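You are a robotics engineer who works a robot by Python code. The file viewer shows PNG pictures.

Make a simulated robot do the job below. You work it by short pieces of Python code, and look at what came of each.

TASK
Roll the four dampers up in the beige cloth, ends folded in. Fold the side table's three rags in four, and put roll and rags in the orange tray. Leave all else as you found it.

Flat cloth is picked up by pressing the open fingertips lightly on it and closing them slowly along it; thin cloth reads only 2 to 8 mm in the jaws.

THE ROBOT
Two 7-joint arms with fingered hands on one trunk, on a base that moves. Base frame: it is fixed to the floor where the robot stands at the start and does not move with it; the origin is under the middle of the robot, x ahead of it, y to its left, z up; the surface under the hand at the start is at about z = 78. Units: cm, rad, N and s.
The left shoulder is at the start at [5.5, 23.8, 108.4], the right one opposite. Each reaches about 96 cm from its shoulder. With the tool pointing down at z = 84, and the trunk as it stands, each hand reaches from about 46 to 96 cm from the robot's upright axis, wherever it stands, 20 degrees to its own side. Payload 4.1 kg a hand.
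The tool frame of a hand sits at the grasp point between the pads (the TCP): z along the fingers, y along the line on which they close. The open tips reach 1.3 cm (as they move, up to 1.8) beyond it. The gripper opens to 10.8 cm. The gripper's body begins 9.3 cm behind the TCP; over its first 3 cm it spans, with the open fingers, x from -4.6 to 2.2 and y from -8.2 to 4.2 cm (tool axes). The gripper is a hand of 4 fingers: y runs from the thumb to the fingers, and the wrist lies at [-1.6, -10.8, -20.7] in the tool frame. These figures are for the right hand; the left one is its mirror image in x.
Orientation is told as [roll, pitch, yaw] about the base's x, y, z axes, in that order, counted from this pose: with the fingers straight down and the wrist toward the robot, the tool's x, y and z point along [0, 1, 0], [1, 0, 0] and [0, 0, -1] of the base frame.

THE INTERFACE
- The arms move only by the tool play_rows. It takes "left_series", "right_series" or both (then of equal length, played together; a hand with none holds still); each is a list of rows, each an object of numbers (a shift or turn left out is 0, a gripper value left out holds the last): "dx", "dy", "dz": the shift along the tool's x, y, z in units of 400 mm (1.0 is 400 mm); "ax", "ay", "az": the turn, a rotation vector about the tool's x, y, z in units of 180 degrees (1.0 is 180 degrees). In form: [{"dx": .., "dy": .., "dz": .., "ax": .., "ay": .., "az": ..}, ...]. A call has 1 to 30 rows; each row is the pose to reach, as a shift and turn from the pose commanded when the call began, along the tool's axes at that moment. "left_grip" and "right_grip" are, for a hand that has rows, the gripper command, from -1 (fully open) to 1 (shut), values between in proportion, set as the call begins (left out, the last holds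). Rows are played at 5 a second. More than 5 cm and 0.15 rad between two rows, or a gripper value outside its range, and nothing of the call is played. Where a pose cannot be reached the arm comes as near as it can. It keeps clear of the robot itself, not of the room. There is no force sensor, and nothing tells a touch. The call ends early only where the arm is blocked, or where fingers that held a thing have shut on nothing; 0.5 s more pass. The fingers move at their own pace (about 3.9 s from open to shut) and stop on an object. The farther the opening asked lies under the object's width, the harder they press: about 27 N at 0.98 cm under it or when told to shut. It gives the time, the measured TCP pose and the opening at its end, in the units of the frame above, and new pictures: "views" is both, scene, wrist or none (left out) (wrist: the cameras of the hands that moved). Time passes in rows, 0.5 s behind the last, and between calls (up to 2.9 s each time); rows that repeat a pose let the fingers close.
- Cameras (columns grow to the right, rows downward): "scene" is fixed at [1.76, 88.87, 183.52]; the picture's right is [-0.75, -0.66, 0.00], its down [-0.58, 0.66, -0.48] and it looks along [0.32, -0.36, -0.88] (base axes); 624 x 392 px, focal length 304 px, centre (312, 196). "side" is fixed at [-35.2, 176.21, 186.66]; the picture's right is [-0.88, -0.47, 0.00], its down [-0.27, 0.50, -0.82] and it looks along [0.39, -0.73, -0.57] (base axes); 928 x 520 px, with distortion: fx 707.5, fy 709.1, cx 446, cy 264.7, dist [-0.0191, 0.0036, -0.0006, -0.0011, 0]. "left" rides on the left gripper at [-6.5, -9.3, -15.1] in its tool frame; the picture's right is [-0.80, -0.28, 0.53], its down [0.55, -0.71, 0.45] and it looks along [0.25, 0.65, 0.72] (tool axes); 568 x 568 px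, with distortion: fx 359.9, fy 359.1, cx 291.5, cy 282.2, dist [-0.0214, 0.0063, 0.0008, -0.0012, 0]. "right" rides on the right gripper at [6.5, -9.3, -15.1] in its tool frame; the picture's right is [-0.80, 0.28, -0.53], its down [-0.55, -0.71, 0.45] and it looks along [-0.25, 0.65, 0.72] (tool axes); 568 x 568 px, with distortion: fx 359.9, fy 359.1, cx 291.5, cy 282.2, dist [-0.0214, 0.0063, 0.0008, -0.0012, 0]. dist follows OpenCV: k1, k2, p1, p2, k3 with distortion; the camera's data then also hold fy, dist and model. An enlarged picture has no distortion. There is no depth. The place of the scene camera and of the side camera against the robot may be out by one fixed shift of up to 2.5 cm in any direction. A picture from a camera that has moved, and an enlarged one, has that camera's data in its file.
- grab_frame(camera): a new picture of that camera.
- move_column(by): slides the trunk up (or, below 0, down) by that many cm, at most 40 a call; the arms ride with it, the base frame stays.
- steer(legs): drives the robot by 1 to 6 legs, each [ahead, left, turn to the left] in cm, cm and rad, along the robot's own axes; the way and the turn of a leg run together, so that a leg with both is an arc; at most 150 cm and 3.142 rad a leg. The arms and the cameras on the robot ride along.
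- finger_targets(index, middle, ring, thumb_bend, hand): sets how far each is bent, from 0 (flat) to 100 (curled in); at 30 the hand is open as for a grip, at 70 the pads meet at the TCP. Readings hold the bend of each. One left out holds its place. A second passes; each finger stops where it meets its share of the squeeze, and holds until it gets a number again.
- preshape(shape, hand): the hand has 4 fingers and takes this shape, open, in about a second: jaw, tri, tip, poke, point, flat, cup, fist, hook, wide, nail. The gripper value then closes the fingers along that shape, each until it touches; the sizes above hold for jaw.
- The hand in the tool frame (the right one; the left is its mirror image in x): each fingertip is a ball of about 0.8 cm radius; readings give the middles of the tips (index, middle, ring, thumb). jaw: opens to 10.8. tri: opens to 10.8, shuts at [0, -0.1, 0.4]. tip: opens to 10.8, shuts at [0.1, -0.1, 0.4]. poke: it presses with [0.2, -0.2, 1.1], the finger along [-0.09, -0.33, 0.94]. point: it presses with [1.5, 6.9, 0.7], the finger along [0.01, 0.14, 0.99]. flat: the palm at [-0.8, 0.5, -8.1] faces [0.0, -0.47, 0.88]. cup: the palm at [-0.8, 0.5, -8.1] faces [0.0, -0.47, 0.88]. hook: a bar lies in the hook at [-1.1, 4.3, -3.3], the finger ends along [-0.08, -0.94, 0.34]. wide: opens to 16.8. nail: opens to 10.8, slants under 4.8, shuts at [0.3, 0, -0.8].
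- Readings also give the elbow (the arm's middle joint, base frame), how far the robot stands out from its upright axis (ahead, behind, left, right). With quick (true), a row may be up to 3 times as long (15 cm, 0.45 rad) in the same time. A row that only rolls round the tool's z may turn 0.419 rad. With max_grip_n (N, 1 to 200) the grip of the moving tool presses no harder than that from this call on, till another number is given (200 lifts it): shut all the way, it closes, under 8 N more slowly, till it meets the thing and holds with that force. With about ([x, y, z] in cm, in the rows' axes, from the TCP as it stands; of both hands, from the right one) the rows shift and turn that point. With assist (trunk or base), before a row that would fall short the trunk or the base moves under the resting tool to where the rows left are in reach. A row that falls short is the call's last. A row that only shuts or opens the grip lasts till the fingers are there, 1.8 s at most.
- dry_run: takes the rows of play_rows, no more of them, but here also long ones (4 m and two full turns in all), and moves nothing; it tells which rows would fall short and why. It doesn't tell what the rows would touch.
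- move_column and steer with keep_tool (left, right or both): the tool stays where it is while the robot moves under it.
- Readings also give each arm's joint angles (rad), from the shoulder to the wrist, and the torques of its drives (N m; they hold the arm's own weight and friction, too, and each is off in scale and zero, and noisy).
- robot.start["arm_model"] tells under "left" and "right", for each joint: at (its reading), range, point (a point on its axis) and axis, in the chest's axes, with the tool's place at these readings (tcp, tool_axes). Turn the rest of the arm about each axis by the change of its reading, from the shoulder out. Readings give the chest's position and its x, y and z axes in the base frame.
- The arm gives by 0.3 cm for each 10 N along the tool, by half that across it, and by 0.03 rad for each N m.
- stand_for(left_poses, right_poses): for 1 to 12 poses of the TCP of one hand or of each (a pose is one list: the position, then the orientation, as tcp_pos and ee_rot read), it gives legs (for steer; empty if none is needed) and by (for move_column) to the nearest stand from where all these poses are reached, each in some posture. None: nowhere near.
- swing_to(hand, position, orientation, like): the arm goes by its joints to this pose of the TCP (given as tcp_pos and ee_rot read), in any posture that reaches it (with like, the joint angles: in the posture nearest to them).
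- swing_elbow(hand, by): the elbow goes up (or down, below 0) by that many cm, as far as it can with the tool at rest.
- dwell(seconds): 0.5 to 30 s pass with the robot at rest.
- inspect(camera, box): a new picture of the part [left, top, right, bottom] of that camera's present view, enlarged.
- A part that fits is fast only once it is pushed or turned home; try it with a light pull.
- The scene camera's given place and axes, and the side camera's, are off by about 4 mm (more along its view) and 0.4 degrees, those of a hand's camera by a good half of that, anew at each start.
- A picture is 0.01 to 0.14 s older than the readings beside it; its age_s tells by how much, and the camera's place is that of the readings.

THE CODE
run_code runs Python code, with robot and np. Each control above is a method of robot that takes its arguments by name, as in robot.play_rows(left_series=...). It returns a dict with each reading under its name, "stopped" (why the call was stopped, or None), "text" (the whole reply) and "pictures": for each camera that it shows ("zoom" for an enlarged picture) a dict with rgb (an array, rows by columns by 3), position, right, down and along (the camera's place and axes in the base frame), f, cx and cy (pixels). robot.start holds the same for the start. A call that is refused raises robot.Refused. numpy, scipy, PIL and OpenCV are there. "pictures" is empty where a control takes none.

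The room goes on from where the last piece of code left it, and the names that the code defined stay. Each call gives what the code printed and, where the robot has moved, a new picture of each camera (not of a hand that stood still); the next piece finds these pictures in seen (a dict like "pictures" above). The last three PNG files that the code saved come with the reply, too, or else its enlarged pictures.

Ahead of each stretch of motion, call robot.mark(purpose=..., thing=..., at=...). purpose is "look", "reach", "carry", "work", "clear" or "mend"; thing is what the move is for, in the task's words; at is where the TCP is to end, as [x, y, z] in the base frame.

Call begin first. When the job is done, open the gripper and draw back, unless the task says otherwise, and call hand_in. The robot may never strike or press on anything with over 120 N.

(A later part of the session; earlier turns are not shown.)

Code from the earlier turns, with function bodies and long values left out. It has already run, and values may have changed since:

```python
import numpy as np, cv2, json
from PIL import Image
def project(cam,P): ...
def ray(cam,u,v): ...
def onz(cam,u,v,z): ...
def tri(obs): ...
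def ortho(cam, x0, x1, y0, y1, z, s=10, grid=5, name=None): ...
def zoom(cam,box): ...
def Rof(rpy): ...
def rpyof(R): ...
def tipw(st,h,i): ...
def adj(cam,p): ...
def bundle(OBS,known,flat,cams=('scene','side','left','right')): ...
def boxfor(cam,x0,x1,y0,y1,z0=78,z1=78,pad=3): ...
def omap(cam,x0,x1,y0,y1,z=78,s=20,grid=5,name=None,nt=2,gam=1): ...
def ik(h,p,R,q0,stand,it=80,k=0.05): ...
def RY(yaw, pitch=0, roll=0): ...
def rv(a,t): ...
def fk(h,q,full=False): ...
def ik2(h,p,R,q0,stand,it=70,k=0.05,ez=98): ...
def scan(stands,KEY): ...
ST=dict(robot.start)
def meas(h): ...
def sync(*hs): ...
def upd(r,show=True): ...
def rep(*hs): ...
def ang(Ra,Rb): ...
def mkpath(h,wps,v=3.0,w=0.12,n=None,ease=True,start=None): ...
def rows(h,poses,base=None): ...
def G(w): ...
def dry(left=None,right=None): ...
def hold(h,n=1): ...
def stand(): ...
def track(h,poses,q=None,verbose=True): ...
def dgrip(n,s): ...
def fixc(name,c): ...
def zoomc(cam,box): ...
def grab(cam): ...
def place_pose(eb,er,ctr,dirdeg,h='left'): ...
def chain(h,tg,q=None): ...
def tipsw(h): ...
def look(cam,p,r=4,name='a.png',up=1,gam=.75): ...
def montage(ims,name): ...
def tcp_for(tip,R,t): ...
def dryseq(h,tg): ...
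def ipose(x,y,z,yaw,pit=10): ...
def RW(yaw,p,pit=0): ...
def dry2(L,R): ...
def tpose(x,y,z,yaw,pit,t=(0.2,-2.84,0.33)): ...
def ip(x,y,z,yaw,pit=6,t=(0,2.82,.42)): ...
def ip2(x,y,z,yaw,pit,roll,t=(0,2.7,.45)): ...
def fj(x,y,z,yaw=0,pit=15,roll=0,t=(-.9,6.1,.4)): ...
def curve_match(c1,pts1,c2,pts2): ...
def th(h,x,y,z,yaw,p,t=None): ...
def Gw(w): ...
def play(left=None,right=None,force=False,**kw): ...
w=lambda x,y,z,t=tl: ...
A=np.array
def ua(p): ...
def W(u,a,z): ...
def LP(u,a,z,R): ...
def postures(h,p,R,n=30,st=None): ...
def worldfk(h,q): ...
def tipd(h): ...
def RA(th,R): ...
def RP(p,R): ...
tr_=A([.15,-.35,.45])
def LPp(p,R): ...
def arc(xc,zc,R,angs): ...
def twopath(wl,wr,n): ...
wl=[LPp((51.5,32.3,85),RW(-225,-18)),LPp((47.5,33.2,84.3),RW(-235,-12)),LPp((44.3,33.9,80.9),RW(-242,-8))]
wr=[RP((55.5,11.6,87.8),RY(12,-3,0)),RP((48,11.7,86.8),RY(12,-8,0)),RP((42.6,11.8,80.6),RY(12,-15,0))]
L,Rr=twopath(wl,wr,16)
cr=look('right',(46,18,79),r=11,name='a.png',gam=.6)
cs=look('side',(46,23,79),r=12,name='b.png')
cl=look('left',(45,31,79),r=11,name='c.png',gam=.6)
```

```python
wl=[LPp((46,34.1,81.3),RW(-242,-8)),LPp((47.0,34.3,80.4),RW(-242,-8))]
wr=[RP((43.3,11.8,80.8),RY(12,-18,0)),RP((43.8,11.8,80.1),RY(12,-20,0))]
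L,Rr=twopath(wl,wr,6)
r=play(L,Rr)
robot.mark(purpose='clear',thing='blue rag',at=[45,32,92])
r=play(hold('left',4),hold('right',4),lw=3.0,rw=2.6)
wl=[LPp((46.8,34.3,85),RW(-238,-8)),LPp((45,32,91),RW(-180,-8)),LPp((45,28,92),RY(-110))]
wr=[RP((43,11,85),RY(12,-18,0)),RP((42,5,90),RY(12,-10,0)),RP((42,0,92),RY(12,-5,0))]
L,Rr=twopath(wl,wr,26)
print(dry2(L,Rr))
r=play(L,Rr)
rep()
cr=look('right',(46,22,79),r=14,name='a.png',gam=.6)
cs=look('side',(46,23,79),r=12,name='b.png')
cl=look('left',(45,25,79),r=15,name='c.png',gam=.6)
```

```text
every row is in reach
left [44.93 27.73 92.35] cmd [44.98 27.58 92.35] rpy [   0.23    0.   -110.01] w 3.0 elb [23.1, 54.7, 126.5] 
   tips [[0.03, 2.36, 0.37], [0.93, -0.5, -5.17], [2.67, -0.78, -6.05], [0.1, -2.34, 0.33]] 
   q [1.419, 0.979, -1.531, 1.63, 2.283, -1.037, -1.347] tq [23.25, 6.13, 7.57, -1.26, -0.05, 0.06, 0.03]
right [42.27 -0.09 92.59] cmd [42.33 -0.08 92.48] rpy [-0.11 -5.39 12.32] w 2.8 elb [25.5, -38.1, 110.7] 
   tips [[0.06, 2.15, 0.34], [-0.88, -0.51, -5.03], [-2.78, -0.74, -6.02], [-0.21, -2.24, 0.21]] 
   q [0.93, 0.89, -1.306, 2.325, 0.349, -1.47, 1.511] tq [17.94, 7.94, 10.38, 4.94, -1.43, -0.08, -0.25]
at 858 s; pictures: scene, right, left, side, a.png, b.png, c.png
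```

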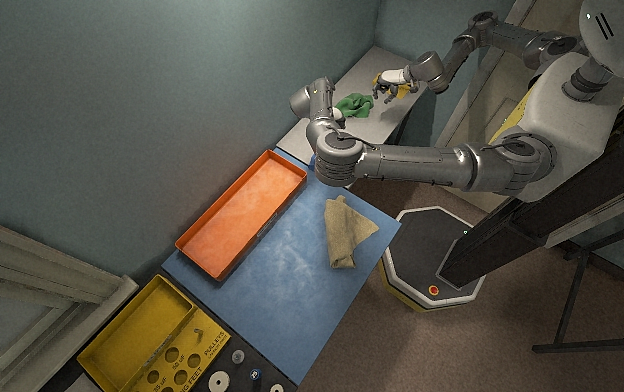

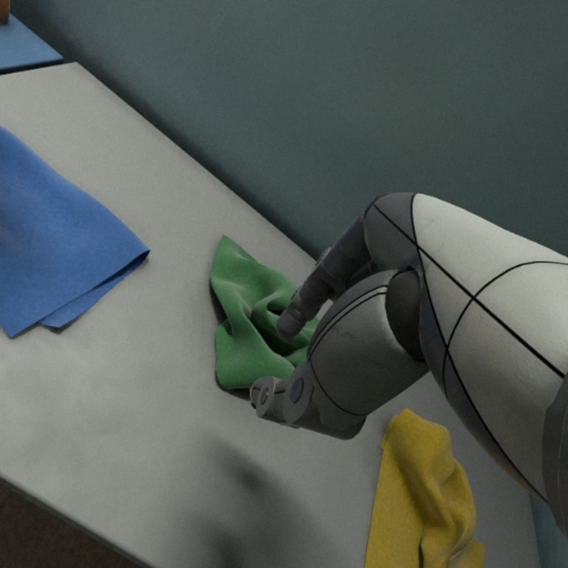

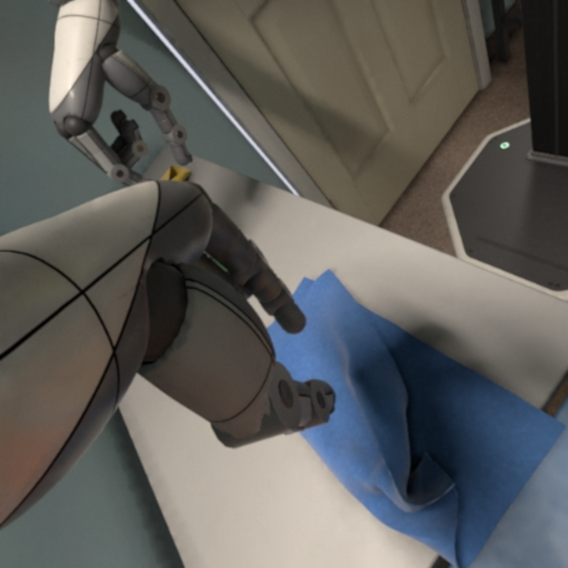

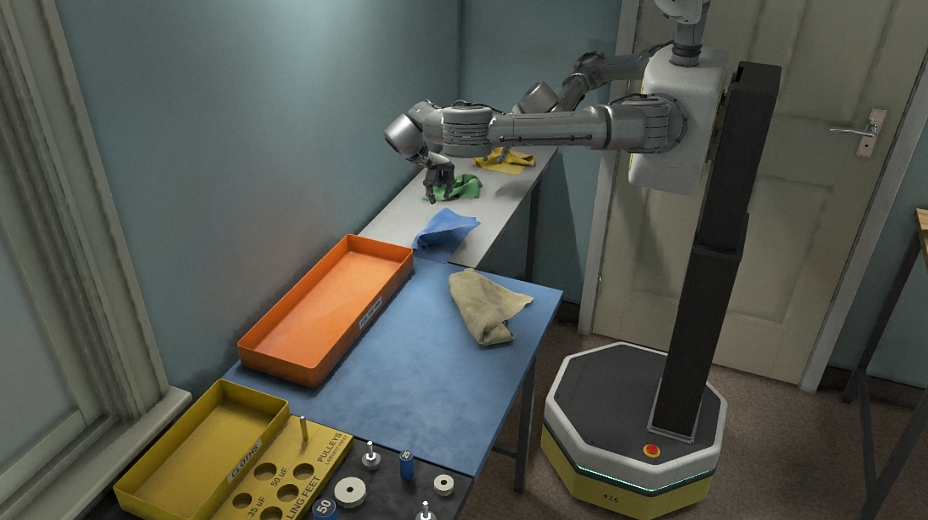

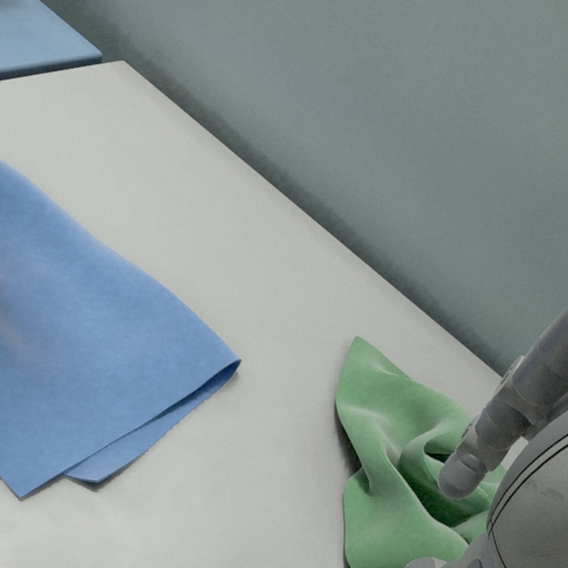

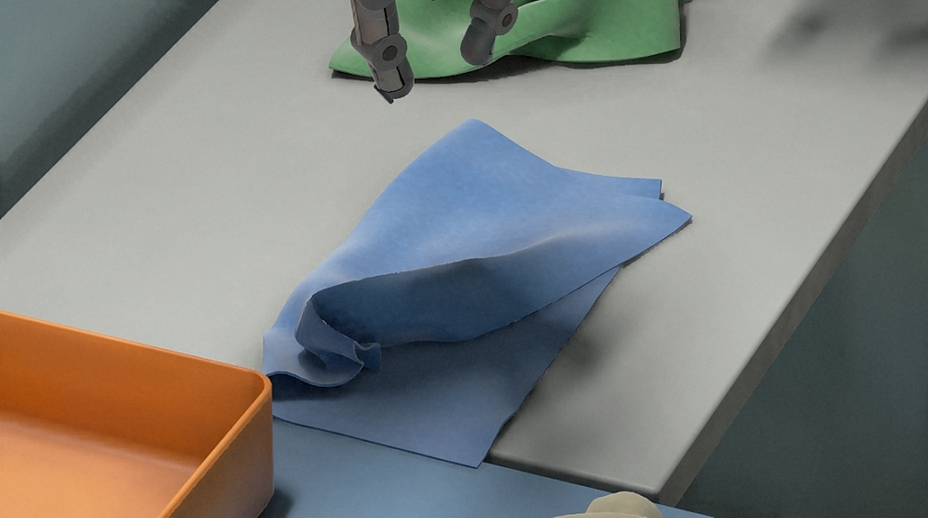

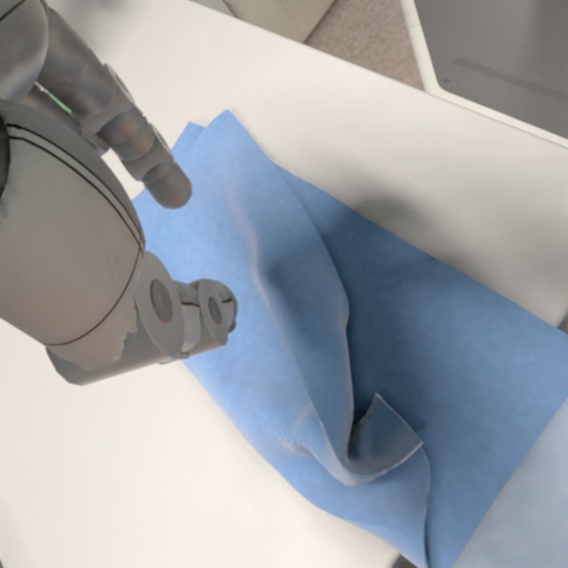

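```python
cs=look('side',(45,32,80),r=4,name='a.png',gam=.6)
cl=look('left',(45,32,80),r=5,name='b.png',gam=.55)
omap('scene',35,55,22,42,z=79,s=30,name='c.png',gam=.6,nt=1)
```

```text
at 858 s; pictures: a.png, b.png, c.png
```

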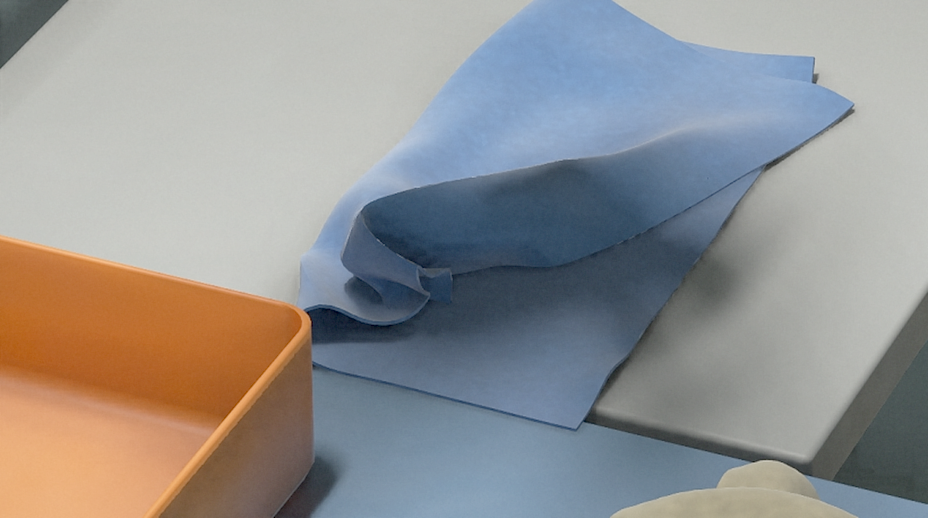

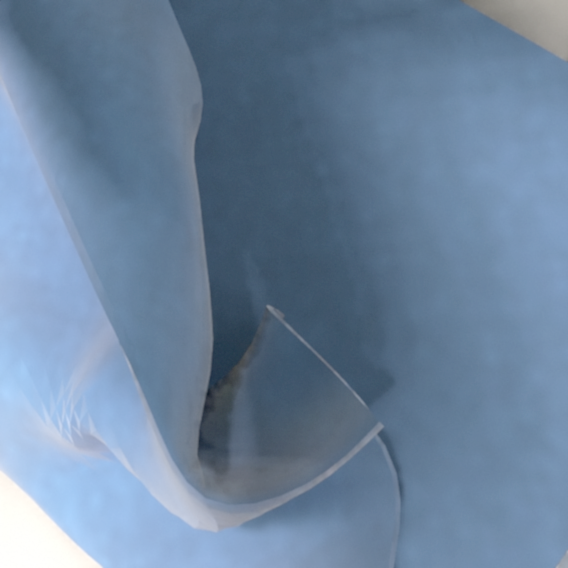

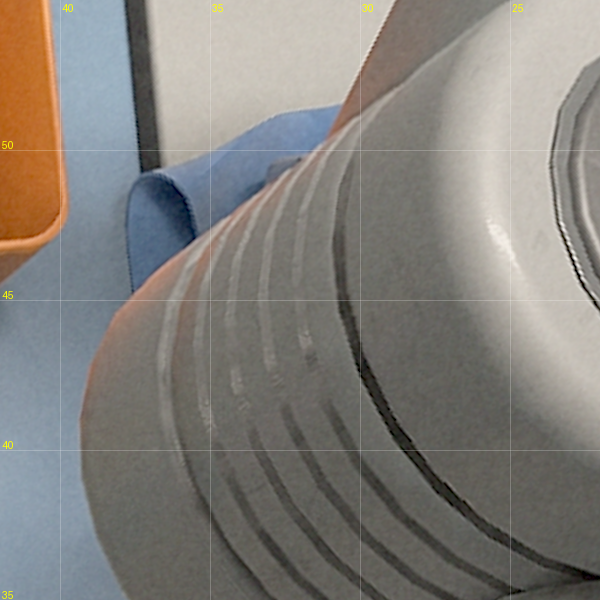

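```python
for a,b in [((270,306),(450,269)),((270,306),(453,302)),((383,428),(418,266)),((215,510),(362,210)),((383,428),(430,298))]:
    print(a,b,tri([(cl,*a),(cs,*b)]))
curve_match(cl,[(350,457),(300,490),(250,506),(200,490),(165,450),(135,380),(100,295)],cs,[(418,266),(395,254),(372,235),(362,212),(375,200),(410,189),(470,175),(540,163),(580,158)])
print('e2');curve_match(cl,[(213,350),(208,270),(197,170),(200,100)],cs,[(453,276),(490,267),(530,268),(570,263),(620,243),(700,203)])
print('e1');curve_match(cl,[(392,460),(400,500),(397,550)],cs,[(430,298),(420,314),(390,325),(360,320),(335,308),(310,308)])
cl2=look('left',(45,25,79),r=16,name=None)
print('bottom corners',onz(cs,578,429,78),onz(cs,815,57,78),'top R',onz(cs,855,104,78.3))
```

```text
(270, 306) (450, 269) (array([45.53, 31.99, 79.65]), array([0.04, 0.04]))
(270, 306) (453, 302) (array([45.7 , 31.59, 78.  ]), array([0., 0.]))
(383, 428) (418, 266) (array([45.35, 34.66, 81.33]), array([0.04, 0.04]))
(215, 510) (362, 210) (array([48.01, 33.87, 82.36]), array([0.06, 0.06]))
(383, 428) (430, 298) (array([45.33, 34.35, 79.87]), array([0.26, 0.26]))
[46.06 34.63 81.49] [0. 0.]
[46.59 34.78 83.76] [0.01 0.01]
[47.49 34.29 82.84] [0. 0.]
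[48.09 33.52 82.1 ] [0. 0.]
[48.48 32.43 80.54] [0. 0.]
[48.47 30.89 78.81] [0.02 0.02]
[47.35 30.3  81.59] [0.04 0.04]
e2
[46.5  31.26 78.66] [0.54 0.54]
[46.04 30.48 78.41] [0.02 0.02]
[44.77 29.06 78.28] [0.01 0.01]
[43.67 28.16 78.2 ] [0.01 0.01]
e1
[45.95 34.73 78.96] [0. 0.]
[46.32 35.16 78.94] [0.01 0.01]
[46.92 35.61 79.16] [0.02 0.02]
bottom corners [38.19 36.41 78.  ] [42.01 10.6  78.  ] top R [39.02 13.39 78.3 ]
at 858 s; pictures: 1793_zoom.png
```

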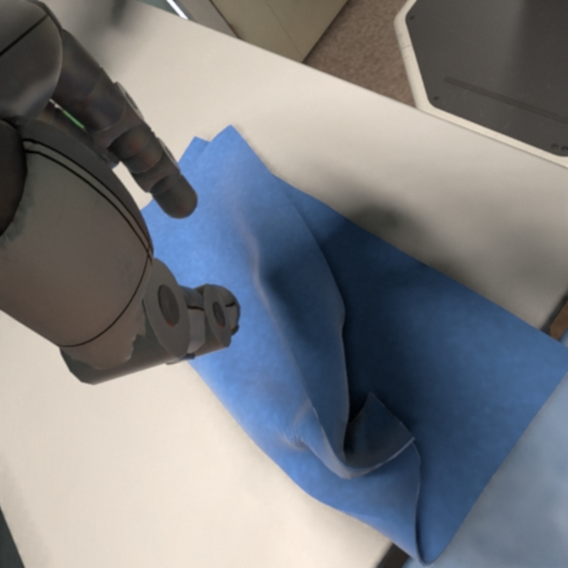

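```python
tl=A([-.1,-.2,.4])
Rc=RY(72,0,-15)
pc=A([46.3,34.45,80.55])
robot.mark(purpose='mend',thing='curled corner of the blue rag',at=list(pc))
L=mkpath('left',[LPp((44.5,30,91),RY(-30,0,-3)),LPp((45,33.5,88),RY(50,0,-12)),LPp(pc+[-.6,0.1,3.6],Rc)],w=.14)
print(len(L),dry2(L,hold('right',len(L))))
r=play(L,None,lw=2.8)
rep('left');print(tipsw('left'))
cl=look('left',pc,r=6,name='a.png',gam=.55)
cs=look('side',pc,r=5,name='b.png',gam=.6)
```

```text
28 every row is in reach
left [45.49 34.89 84.49] cmd [45.57 34.8  84.51] rpy [-14.9    0.11  72.02] w 2.77 elb [16.0, 54.8, 104.6] 
   tips [[0.04, 2.16, 0.4], [0.93, -0.5, -5.17], [2.67, -0.78, -6.05], [0.1, -2.29, 0.28]] 
   q [0.757, 0.798, -1.169, 1.998, 0.394, -1.862, 2.485] tq [18.62, 6.74, 5.61, 4.51, -2.16, -0.56, -0.06]
[array([46.22, 36.92, 84.09]), array([44.76, 32.72, 84.2 ])]
at 864 s; pictures: scene, left, side, a.png, b.png
```

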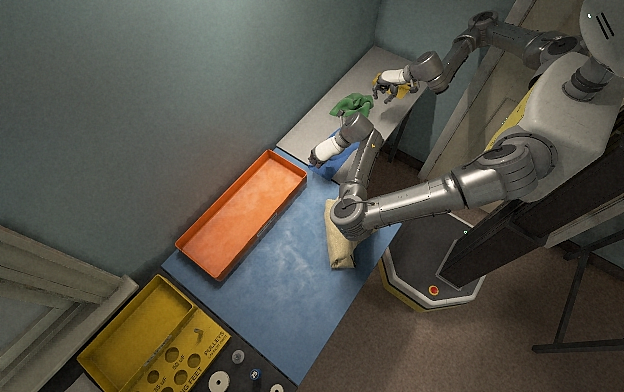

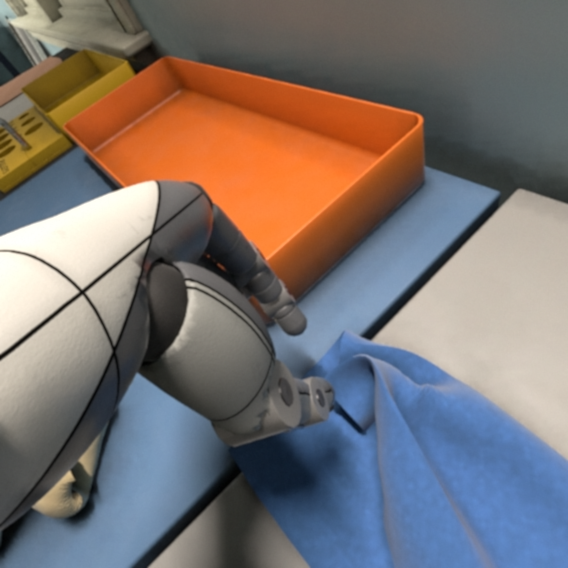

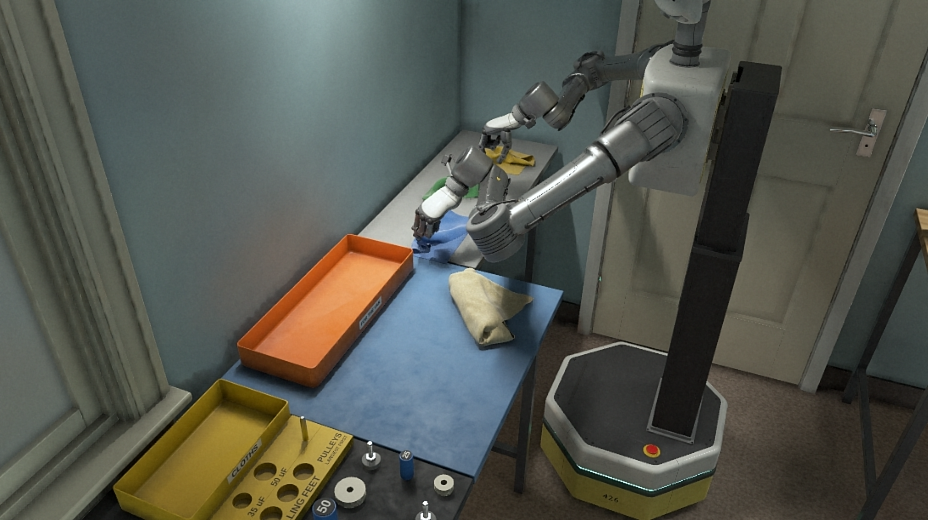

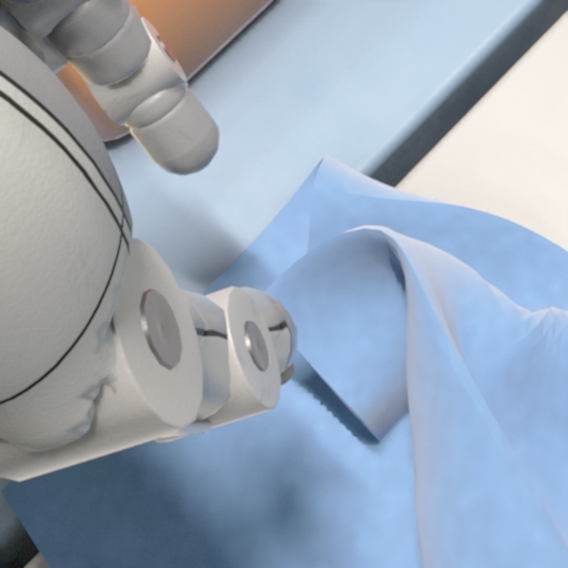

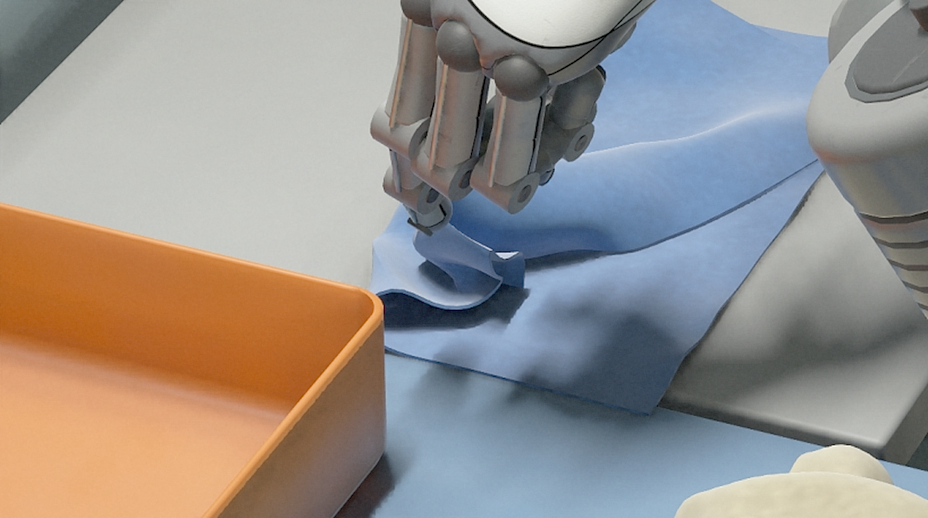

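```python
r=play(mkpath('left',[LPp(pc+[0,0,.1],Rc)],n=5),None)
r=play(hold('left',6),None,left_grip=1,max_grip_n=12)
print(tipd('left'))
L=mkpath('left',[LPp((47.2,35.0,83),RY(50,3,-10)),LPp((48.2,35.8,85.2),RY(5,15,0))],w=.11)
r=play(L,None)
rep('left');print(tipsw('left'),tipd('left'))
cl=look('left',(45,28,80),r=12,name='a.png',gam=.55)
cs=look('side',(46,27,80),r=9,name='b.png',gam=.6)
```

```text
1.39
left [48.42 35.99 85.6 ] cmd [48.49 35.93 85.53] rpy [-0.11 15.01  5.1 ] w 0.0 elb [17.5, 59.2, 115.8] 
   tips [[-0.2, 0.4, 0.46], [0.89, -0.29, -6.33], [2.73, -0.43, -7.12], [-0.08, -0.98, 0.44]] 
   q [1.012, 1.025, -1.307, 1.866, 0.913, -1.145, 1.211] tq [20.36, 8.39, 8.36, 2.64, -1.91, 0.21, 0.05]
[array([48.7 , 35.81, 85.05]), array([47.37, 35.82, 85.43])] 1.39
at 872 s; pictures: scene, left, side, a.png, b.png
```

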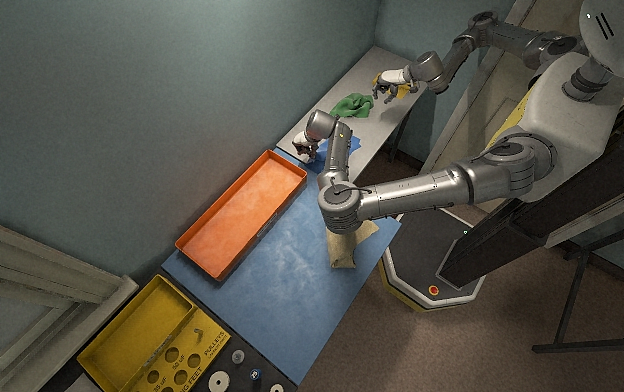

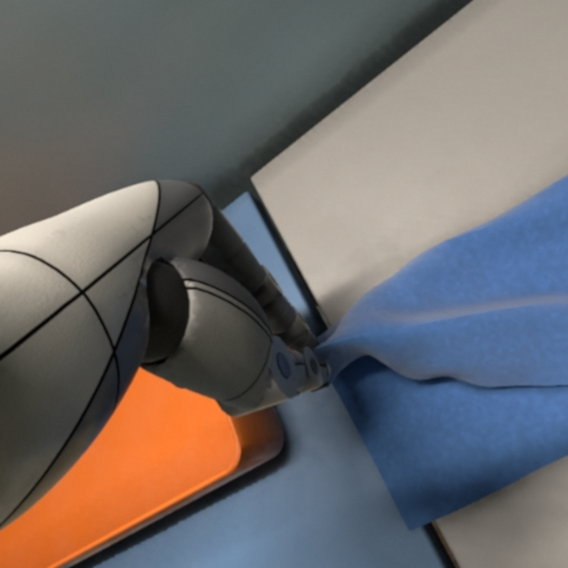

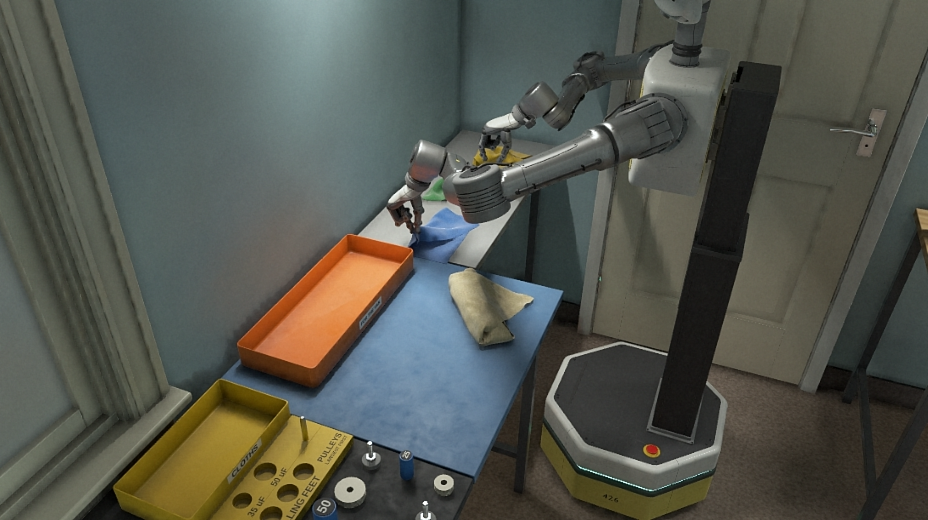

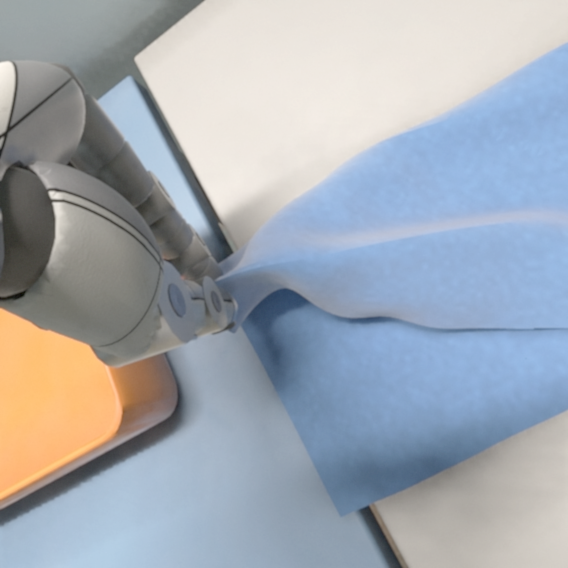

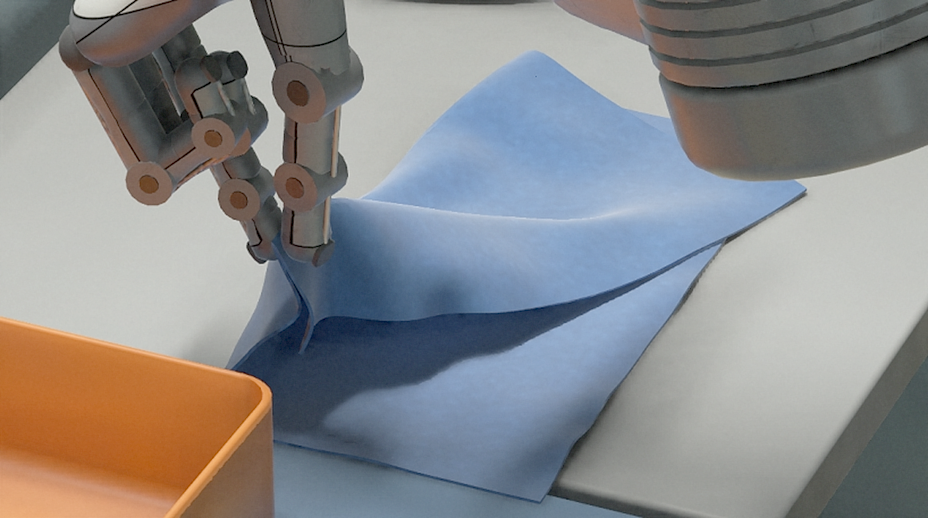

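```python
L=mkpath('left',[LPp((46.0,36.0,84.8),RY(5,42,0)),LPp((44.0,36.1,83.0),RY(5,52,0)),LPp((43.5,36.1,81.6),RY(5,42,0))],w=.11,v=1.2)
print(dry2(L,hold('right',len(L))))
r=play(L,None)
rep('left');print(tipsw('left'),tipd('left'))
cl=look('left',(43,28,80),r=12,name='a.png',gam=.55)
cs=look('side',(45,25,80),r=11,name='b.png',gam=.6)
cr=look('right',(45,16,79),r=10,name='c.png',gam=.6)
```

```text
every row is in reach
left [43.89 36.26 81.74] cmd [43.91 36.24 81.76] rpy [ 0.11 42.11  5.1 ] w 0.0 elb [21.2, 55.4, 115.2] 
   tips [[-0.2, 0.4, 0.46], [0.89, -0.29, -6.33], [2.73, -0.43, -7.12], [-0.08, -0.98, 0.44]] 
   q [1.08, 0.899, -1.339, 1.588, 1.419, -1.332, 0.916] tq [22.7, 8.42, 6.83, 1.51, -1.08, 0.13, -0.04]
[array([43.9 , 36.06, 81.13]), array([42.88, 36.09, 82.07])] 1.39
at 878 s; pictures: scene, left, side, a.png, b.png, c.png
```

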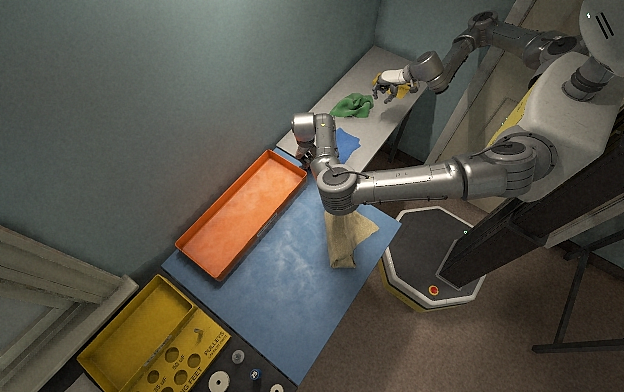

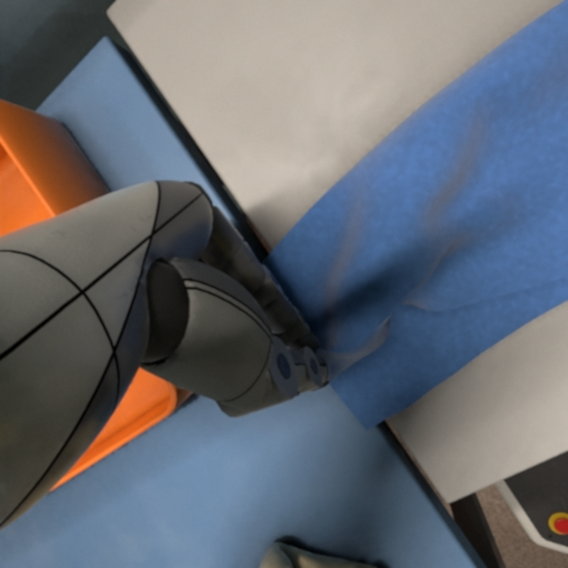

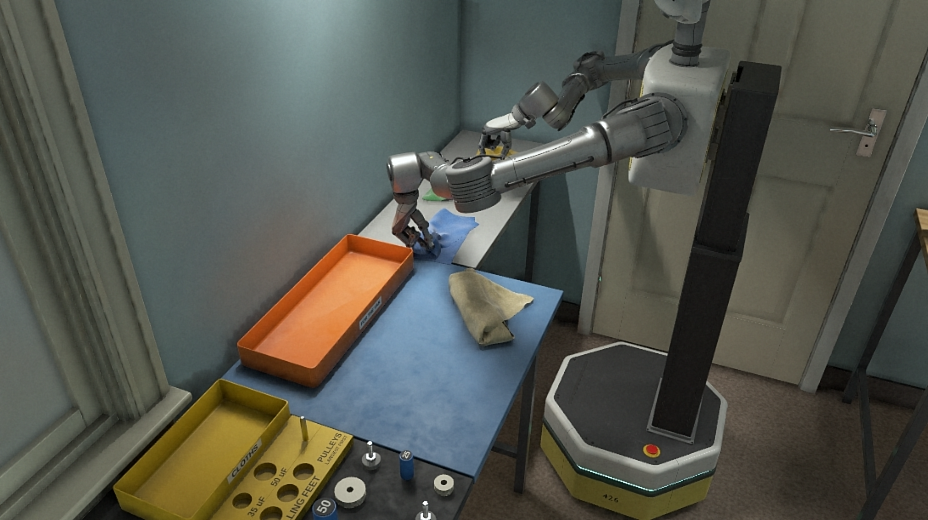

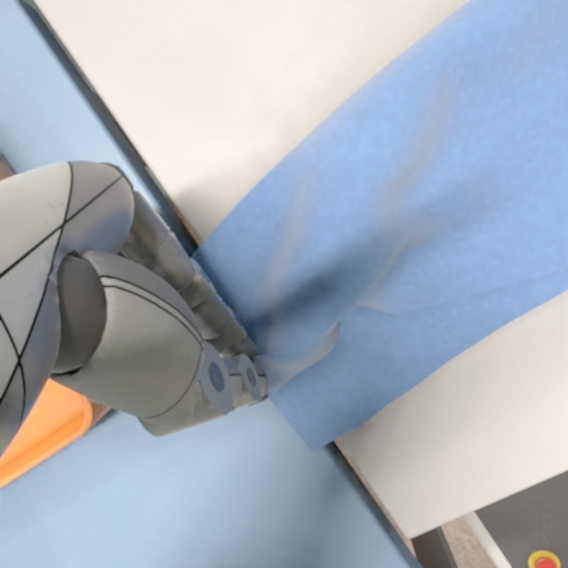

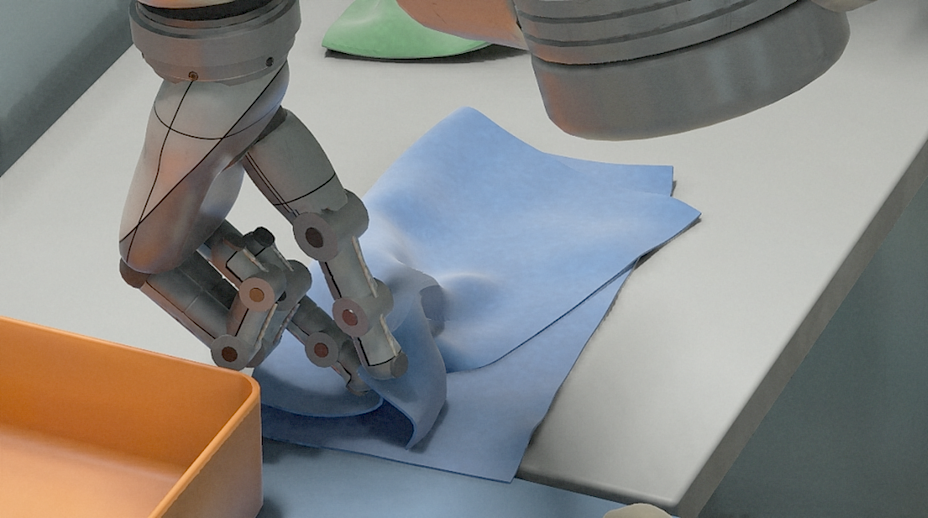

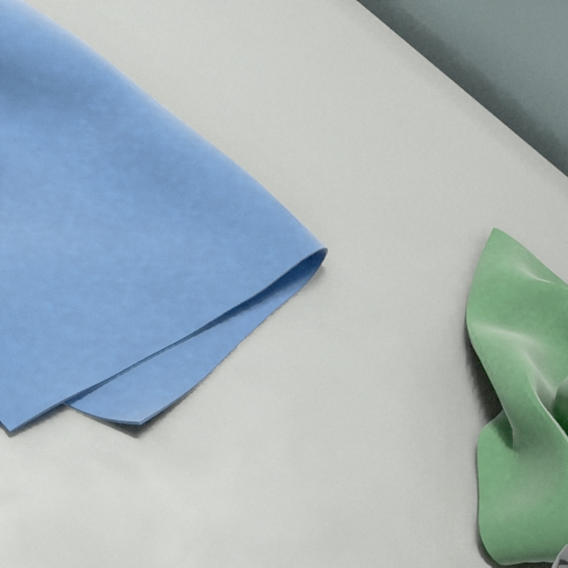

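```python
rep('left'); rep('right')
```

```text
left [43.89 36.26 81.74] cmd [43.91 36.24 81.76] rpy [ 0.11 42.11  5.1 ] w 0.0 elb [21.2, 55.4, 115.2] 
   tips [[-0.2, 0.4, 0.46], [0.89, -0.29, -6.33], [2.73, -0.43, -7.12], [-0.08, -0.98, 0.44]] 
   q [1.08, 0.899, -1.339, 1.588, 1.419, -1.332, 0.916] tq [22.7, 8.42, 6.83, 1.51, -1.08, 0.13, -0.04]
right [42.32 -0.1  92.54] cmd [42.33 -0.08 92.48] rpy [-0.11 -5.27 12.32] w 2.8 elb [25.5, -38.1, 110.7] 
   tips [[0.06, 2.15, 0.34], [-0.88, -0.51, -5.03], [-2.78, -0.74, -6.02], [-0.21, -2.24, 0.21]] 
   q [0.929, 0.888, -1.307, 2.321, 0.346, -1.468, 1.511] tq [18.45, 7.86, 10.37, 5.32, -1.44, -0.08, -0.27]
at 878 s; pictures: none, as the robot has not moved
```

```python
a=omap('side',30,70,-42,44,78.2,s=13,grid=5,name='a.png',nt=3,gam=.8)
cR=grab('right');cL=grab('left')
im=Image.new('RGB',(1136,568));im.paste(Image.fromarray(cL['rgb']),(0,0));im.paste(Image.fromarray(cR['rgb']),(568,0));im.save('b.png')
c=omap('scene',30,70,-42,44,78.2,s=13,grid=5,name='c.png',nt=3,gam=.8)
```

```text
at 878 s; pictures: a.png, b.png, c.png
```

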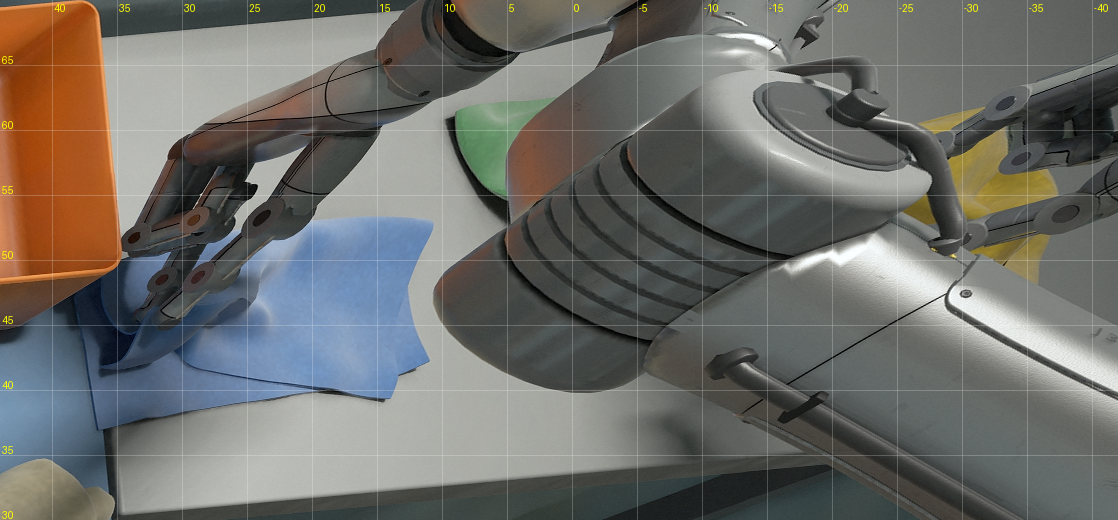

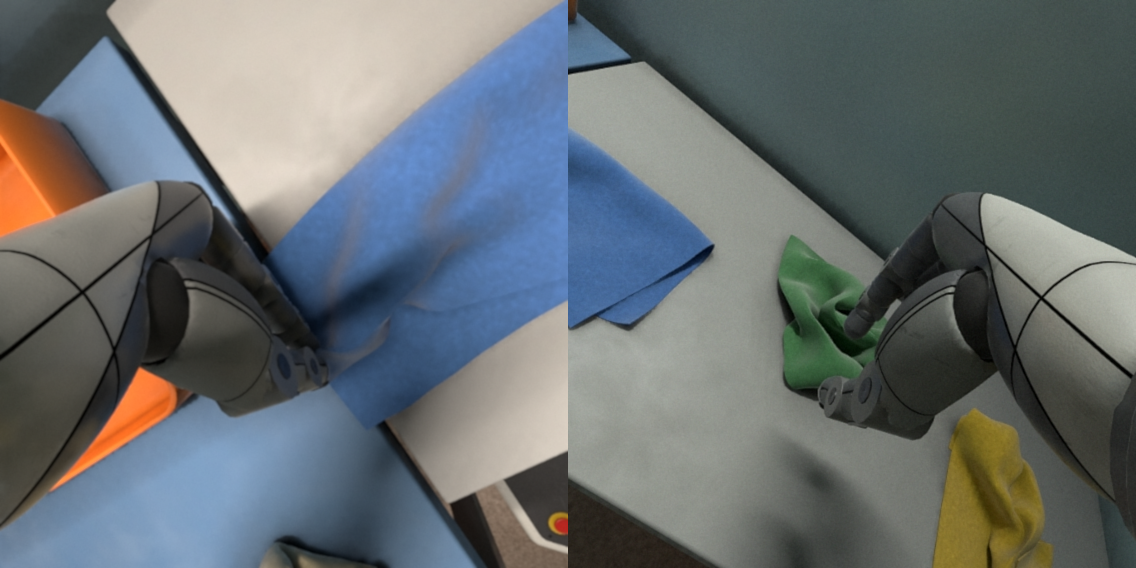

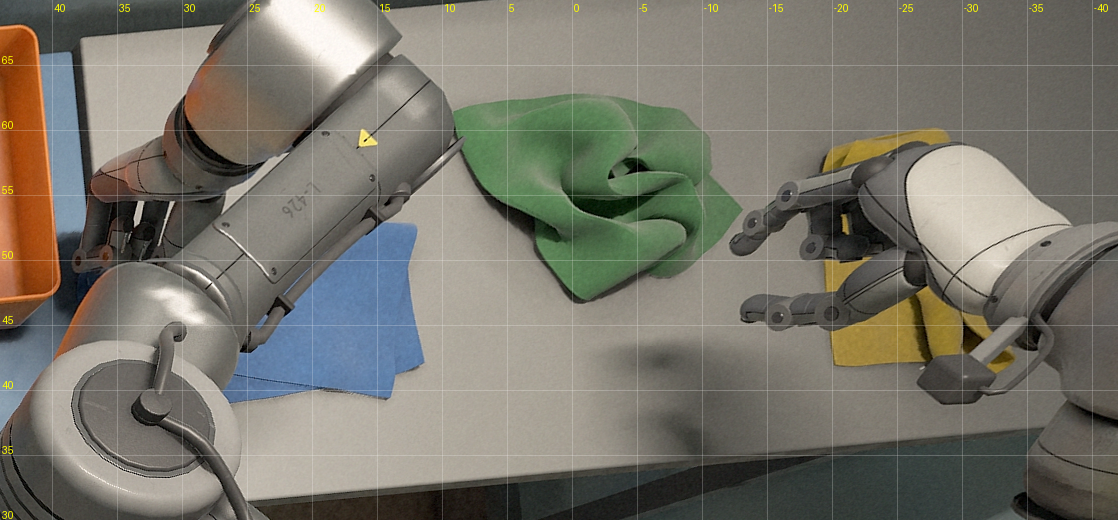

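```python
z1=look('side',(44,26,79),r=11,name='a.png',up=1,gam=.75)
z2=look('left',(42,31,79),r=8,name='b.png',up=2,gam=.8)
z3=look('side',(42,35,80),r=5,name='c.png',up=1,gam=.7)
```

```text
at 878 s; pictures: a.png, b.png, c.png
```

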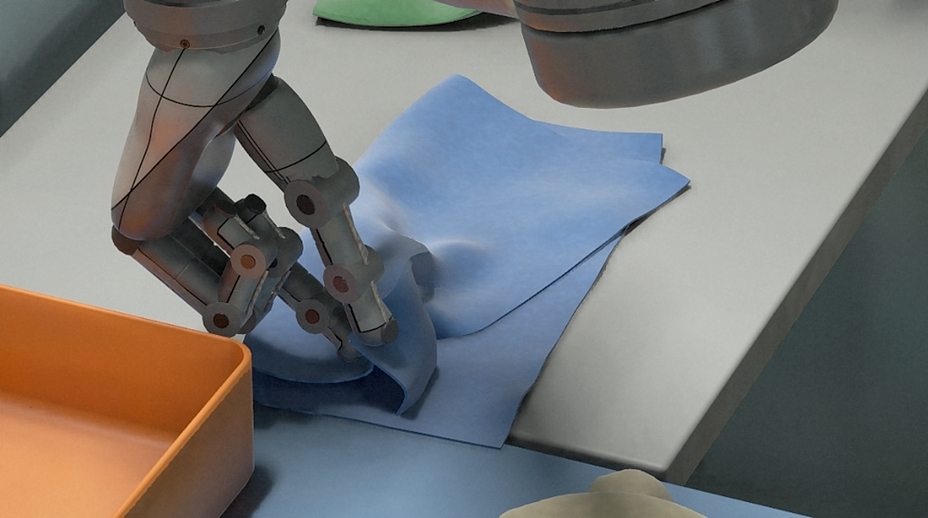

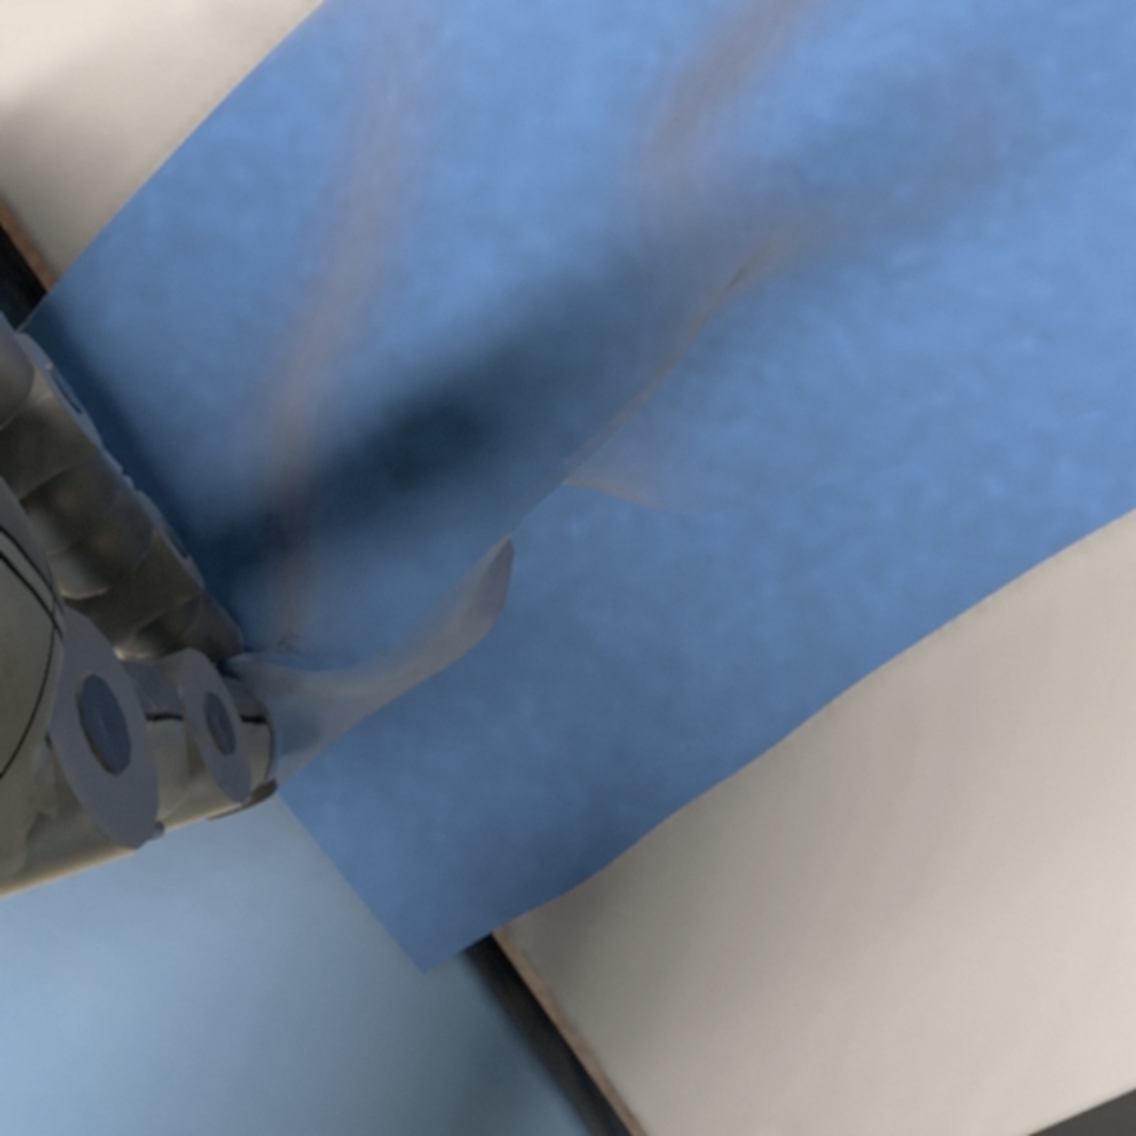

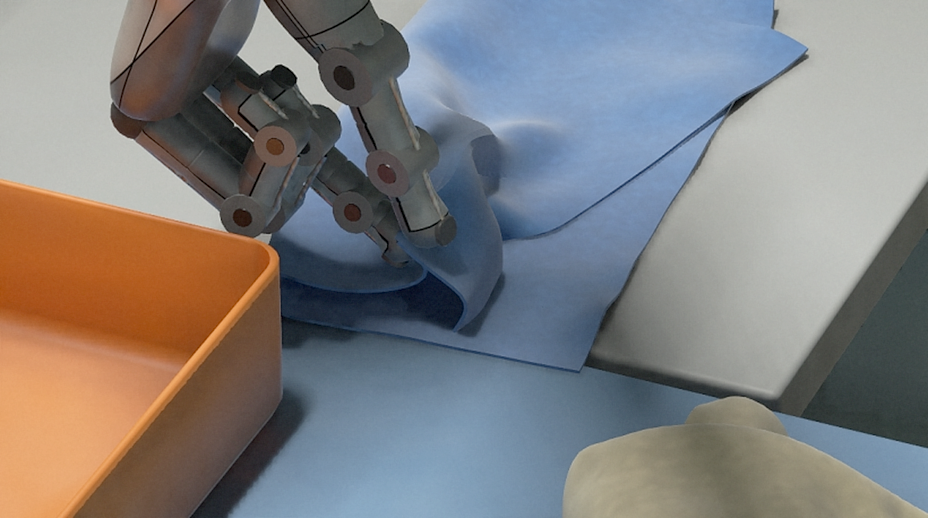

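```python
im=omap('right',36,56,6,22,78.2,s=40,grid=2,name='a.png',nt=1,gam=.7)
print(tl,tr_)
```

```text
[-0.1 -0.2  0.4] [ 0.15 -0.35  0.45]
at 878 s; pictures: a.png
```

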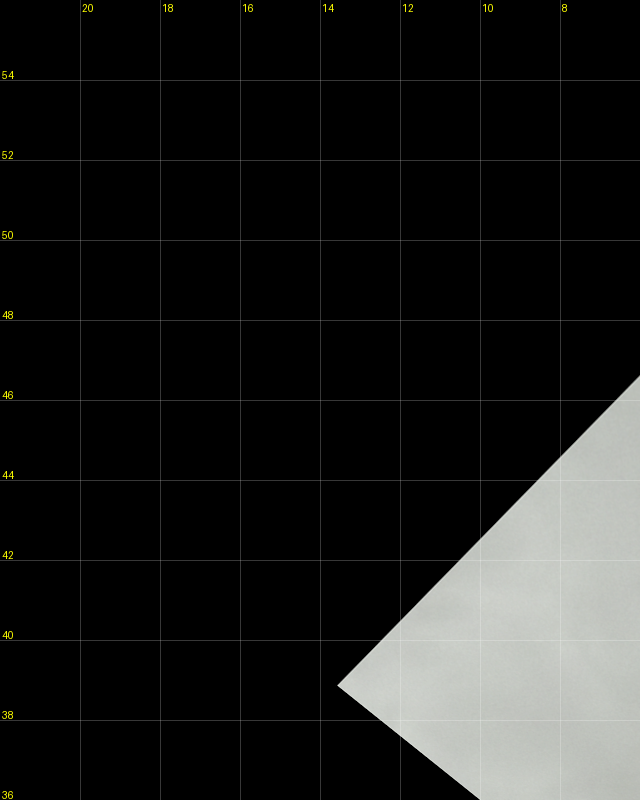

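```python
def wmap(cam,x0,x1,y0,y1,z=78.2,s=30,grid=2,name='a.png',gam=.7):
    c=grab(cam);c=dict(c);c['rgb']=(255*(c['rgb']/255.)**gam).astype('u1')
    im=ortho(c,x0,x1,y0,y1,z,s,grid);im.save(name);return c
wmap('right',36,56,6,22,s=40)
```

```text
at 878 s; pictures: a.png
```

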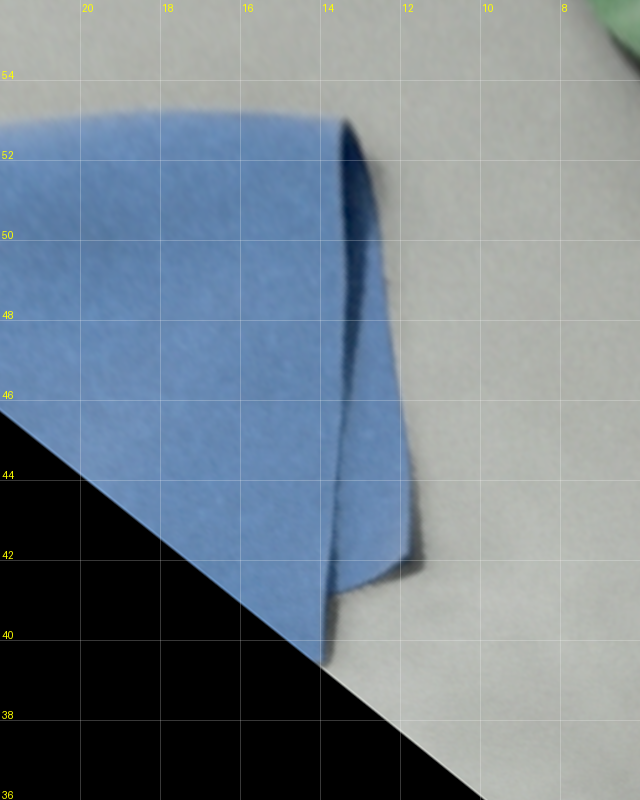

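```python
Rr=RY(12,10);ti=A(ST['right_fingertips'][0])
pi0=A([40.15,14.8,78.62])
robot.mark(purpose='reach',thing="blue rag's top right corner",at=list(tcp_for(pi0,Rr,ti)))
pr=mkpath('right',[(tcp_for(pi0+[0,-3,6],Rr,ti),Rr),(tcp_for(pi0+[0,0,1.6],Rr,ti),Rr)],v=2.2)
Rl=RY(5,42,0)
pl_=mkpath('left',[LPp((42.6,36.3,83.6),Rl)],n=len(pr))
r=play(pl_,pr)
rep('right');print(tipsw('right'),tipsw('left'),tipd('left'))
z1=look('side',(43,26,79),r=11,name='a.png',up=1,gam=.75)
wmap('right',34,56,6,38,s=30,name='b.png')
```

```text
right [38.09 14.36 81.01] cmd [38.15 14.31 80.93] rpy [ 0.    9.97 12.09] w 2.8 elb [28.8, -22.9, 103.8] 
   tips [[0.06, 2.15, 0.34], [-0.88, -0.51, -5.03], [-2.78, -0.74, -6.02], [-0.21, -2.24, 0.21]] 
   q [0.96, 0.445, -1.415, 1.948, 0.504, -1.517, 1.566] tq [19.29, 4.53, 10.06, 6.16, -1.33, 0.0, -0.27]
[array([40.09, 14.85, 80.3 ]), array([35.94, 13.68, 81.19])] [array([43.06, 36.42, 83.09]), array([42.  , 36.41, 84.09])] 1.46
at 880 s; pictures: scene, right, left, side, a.png, b.png
```

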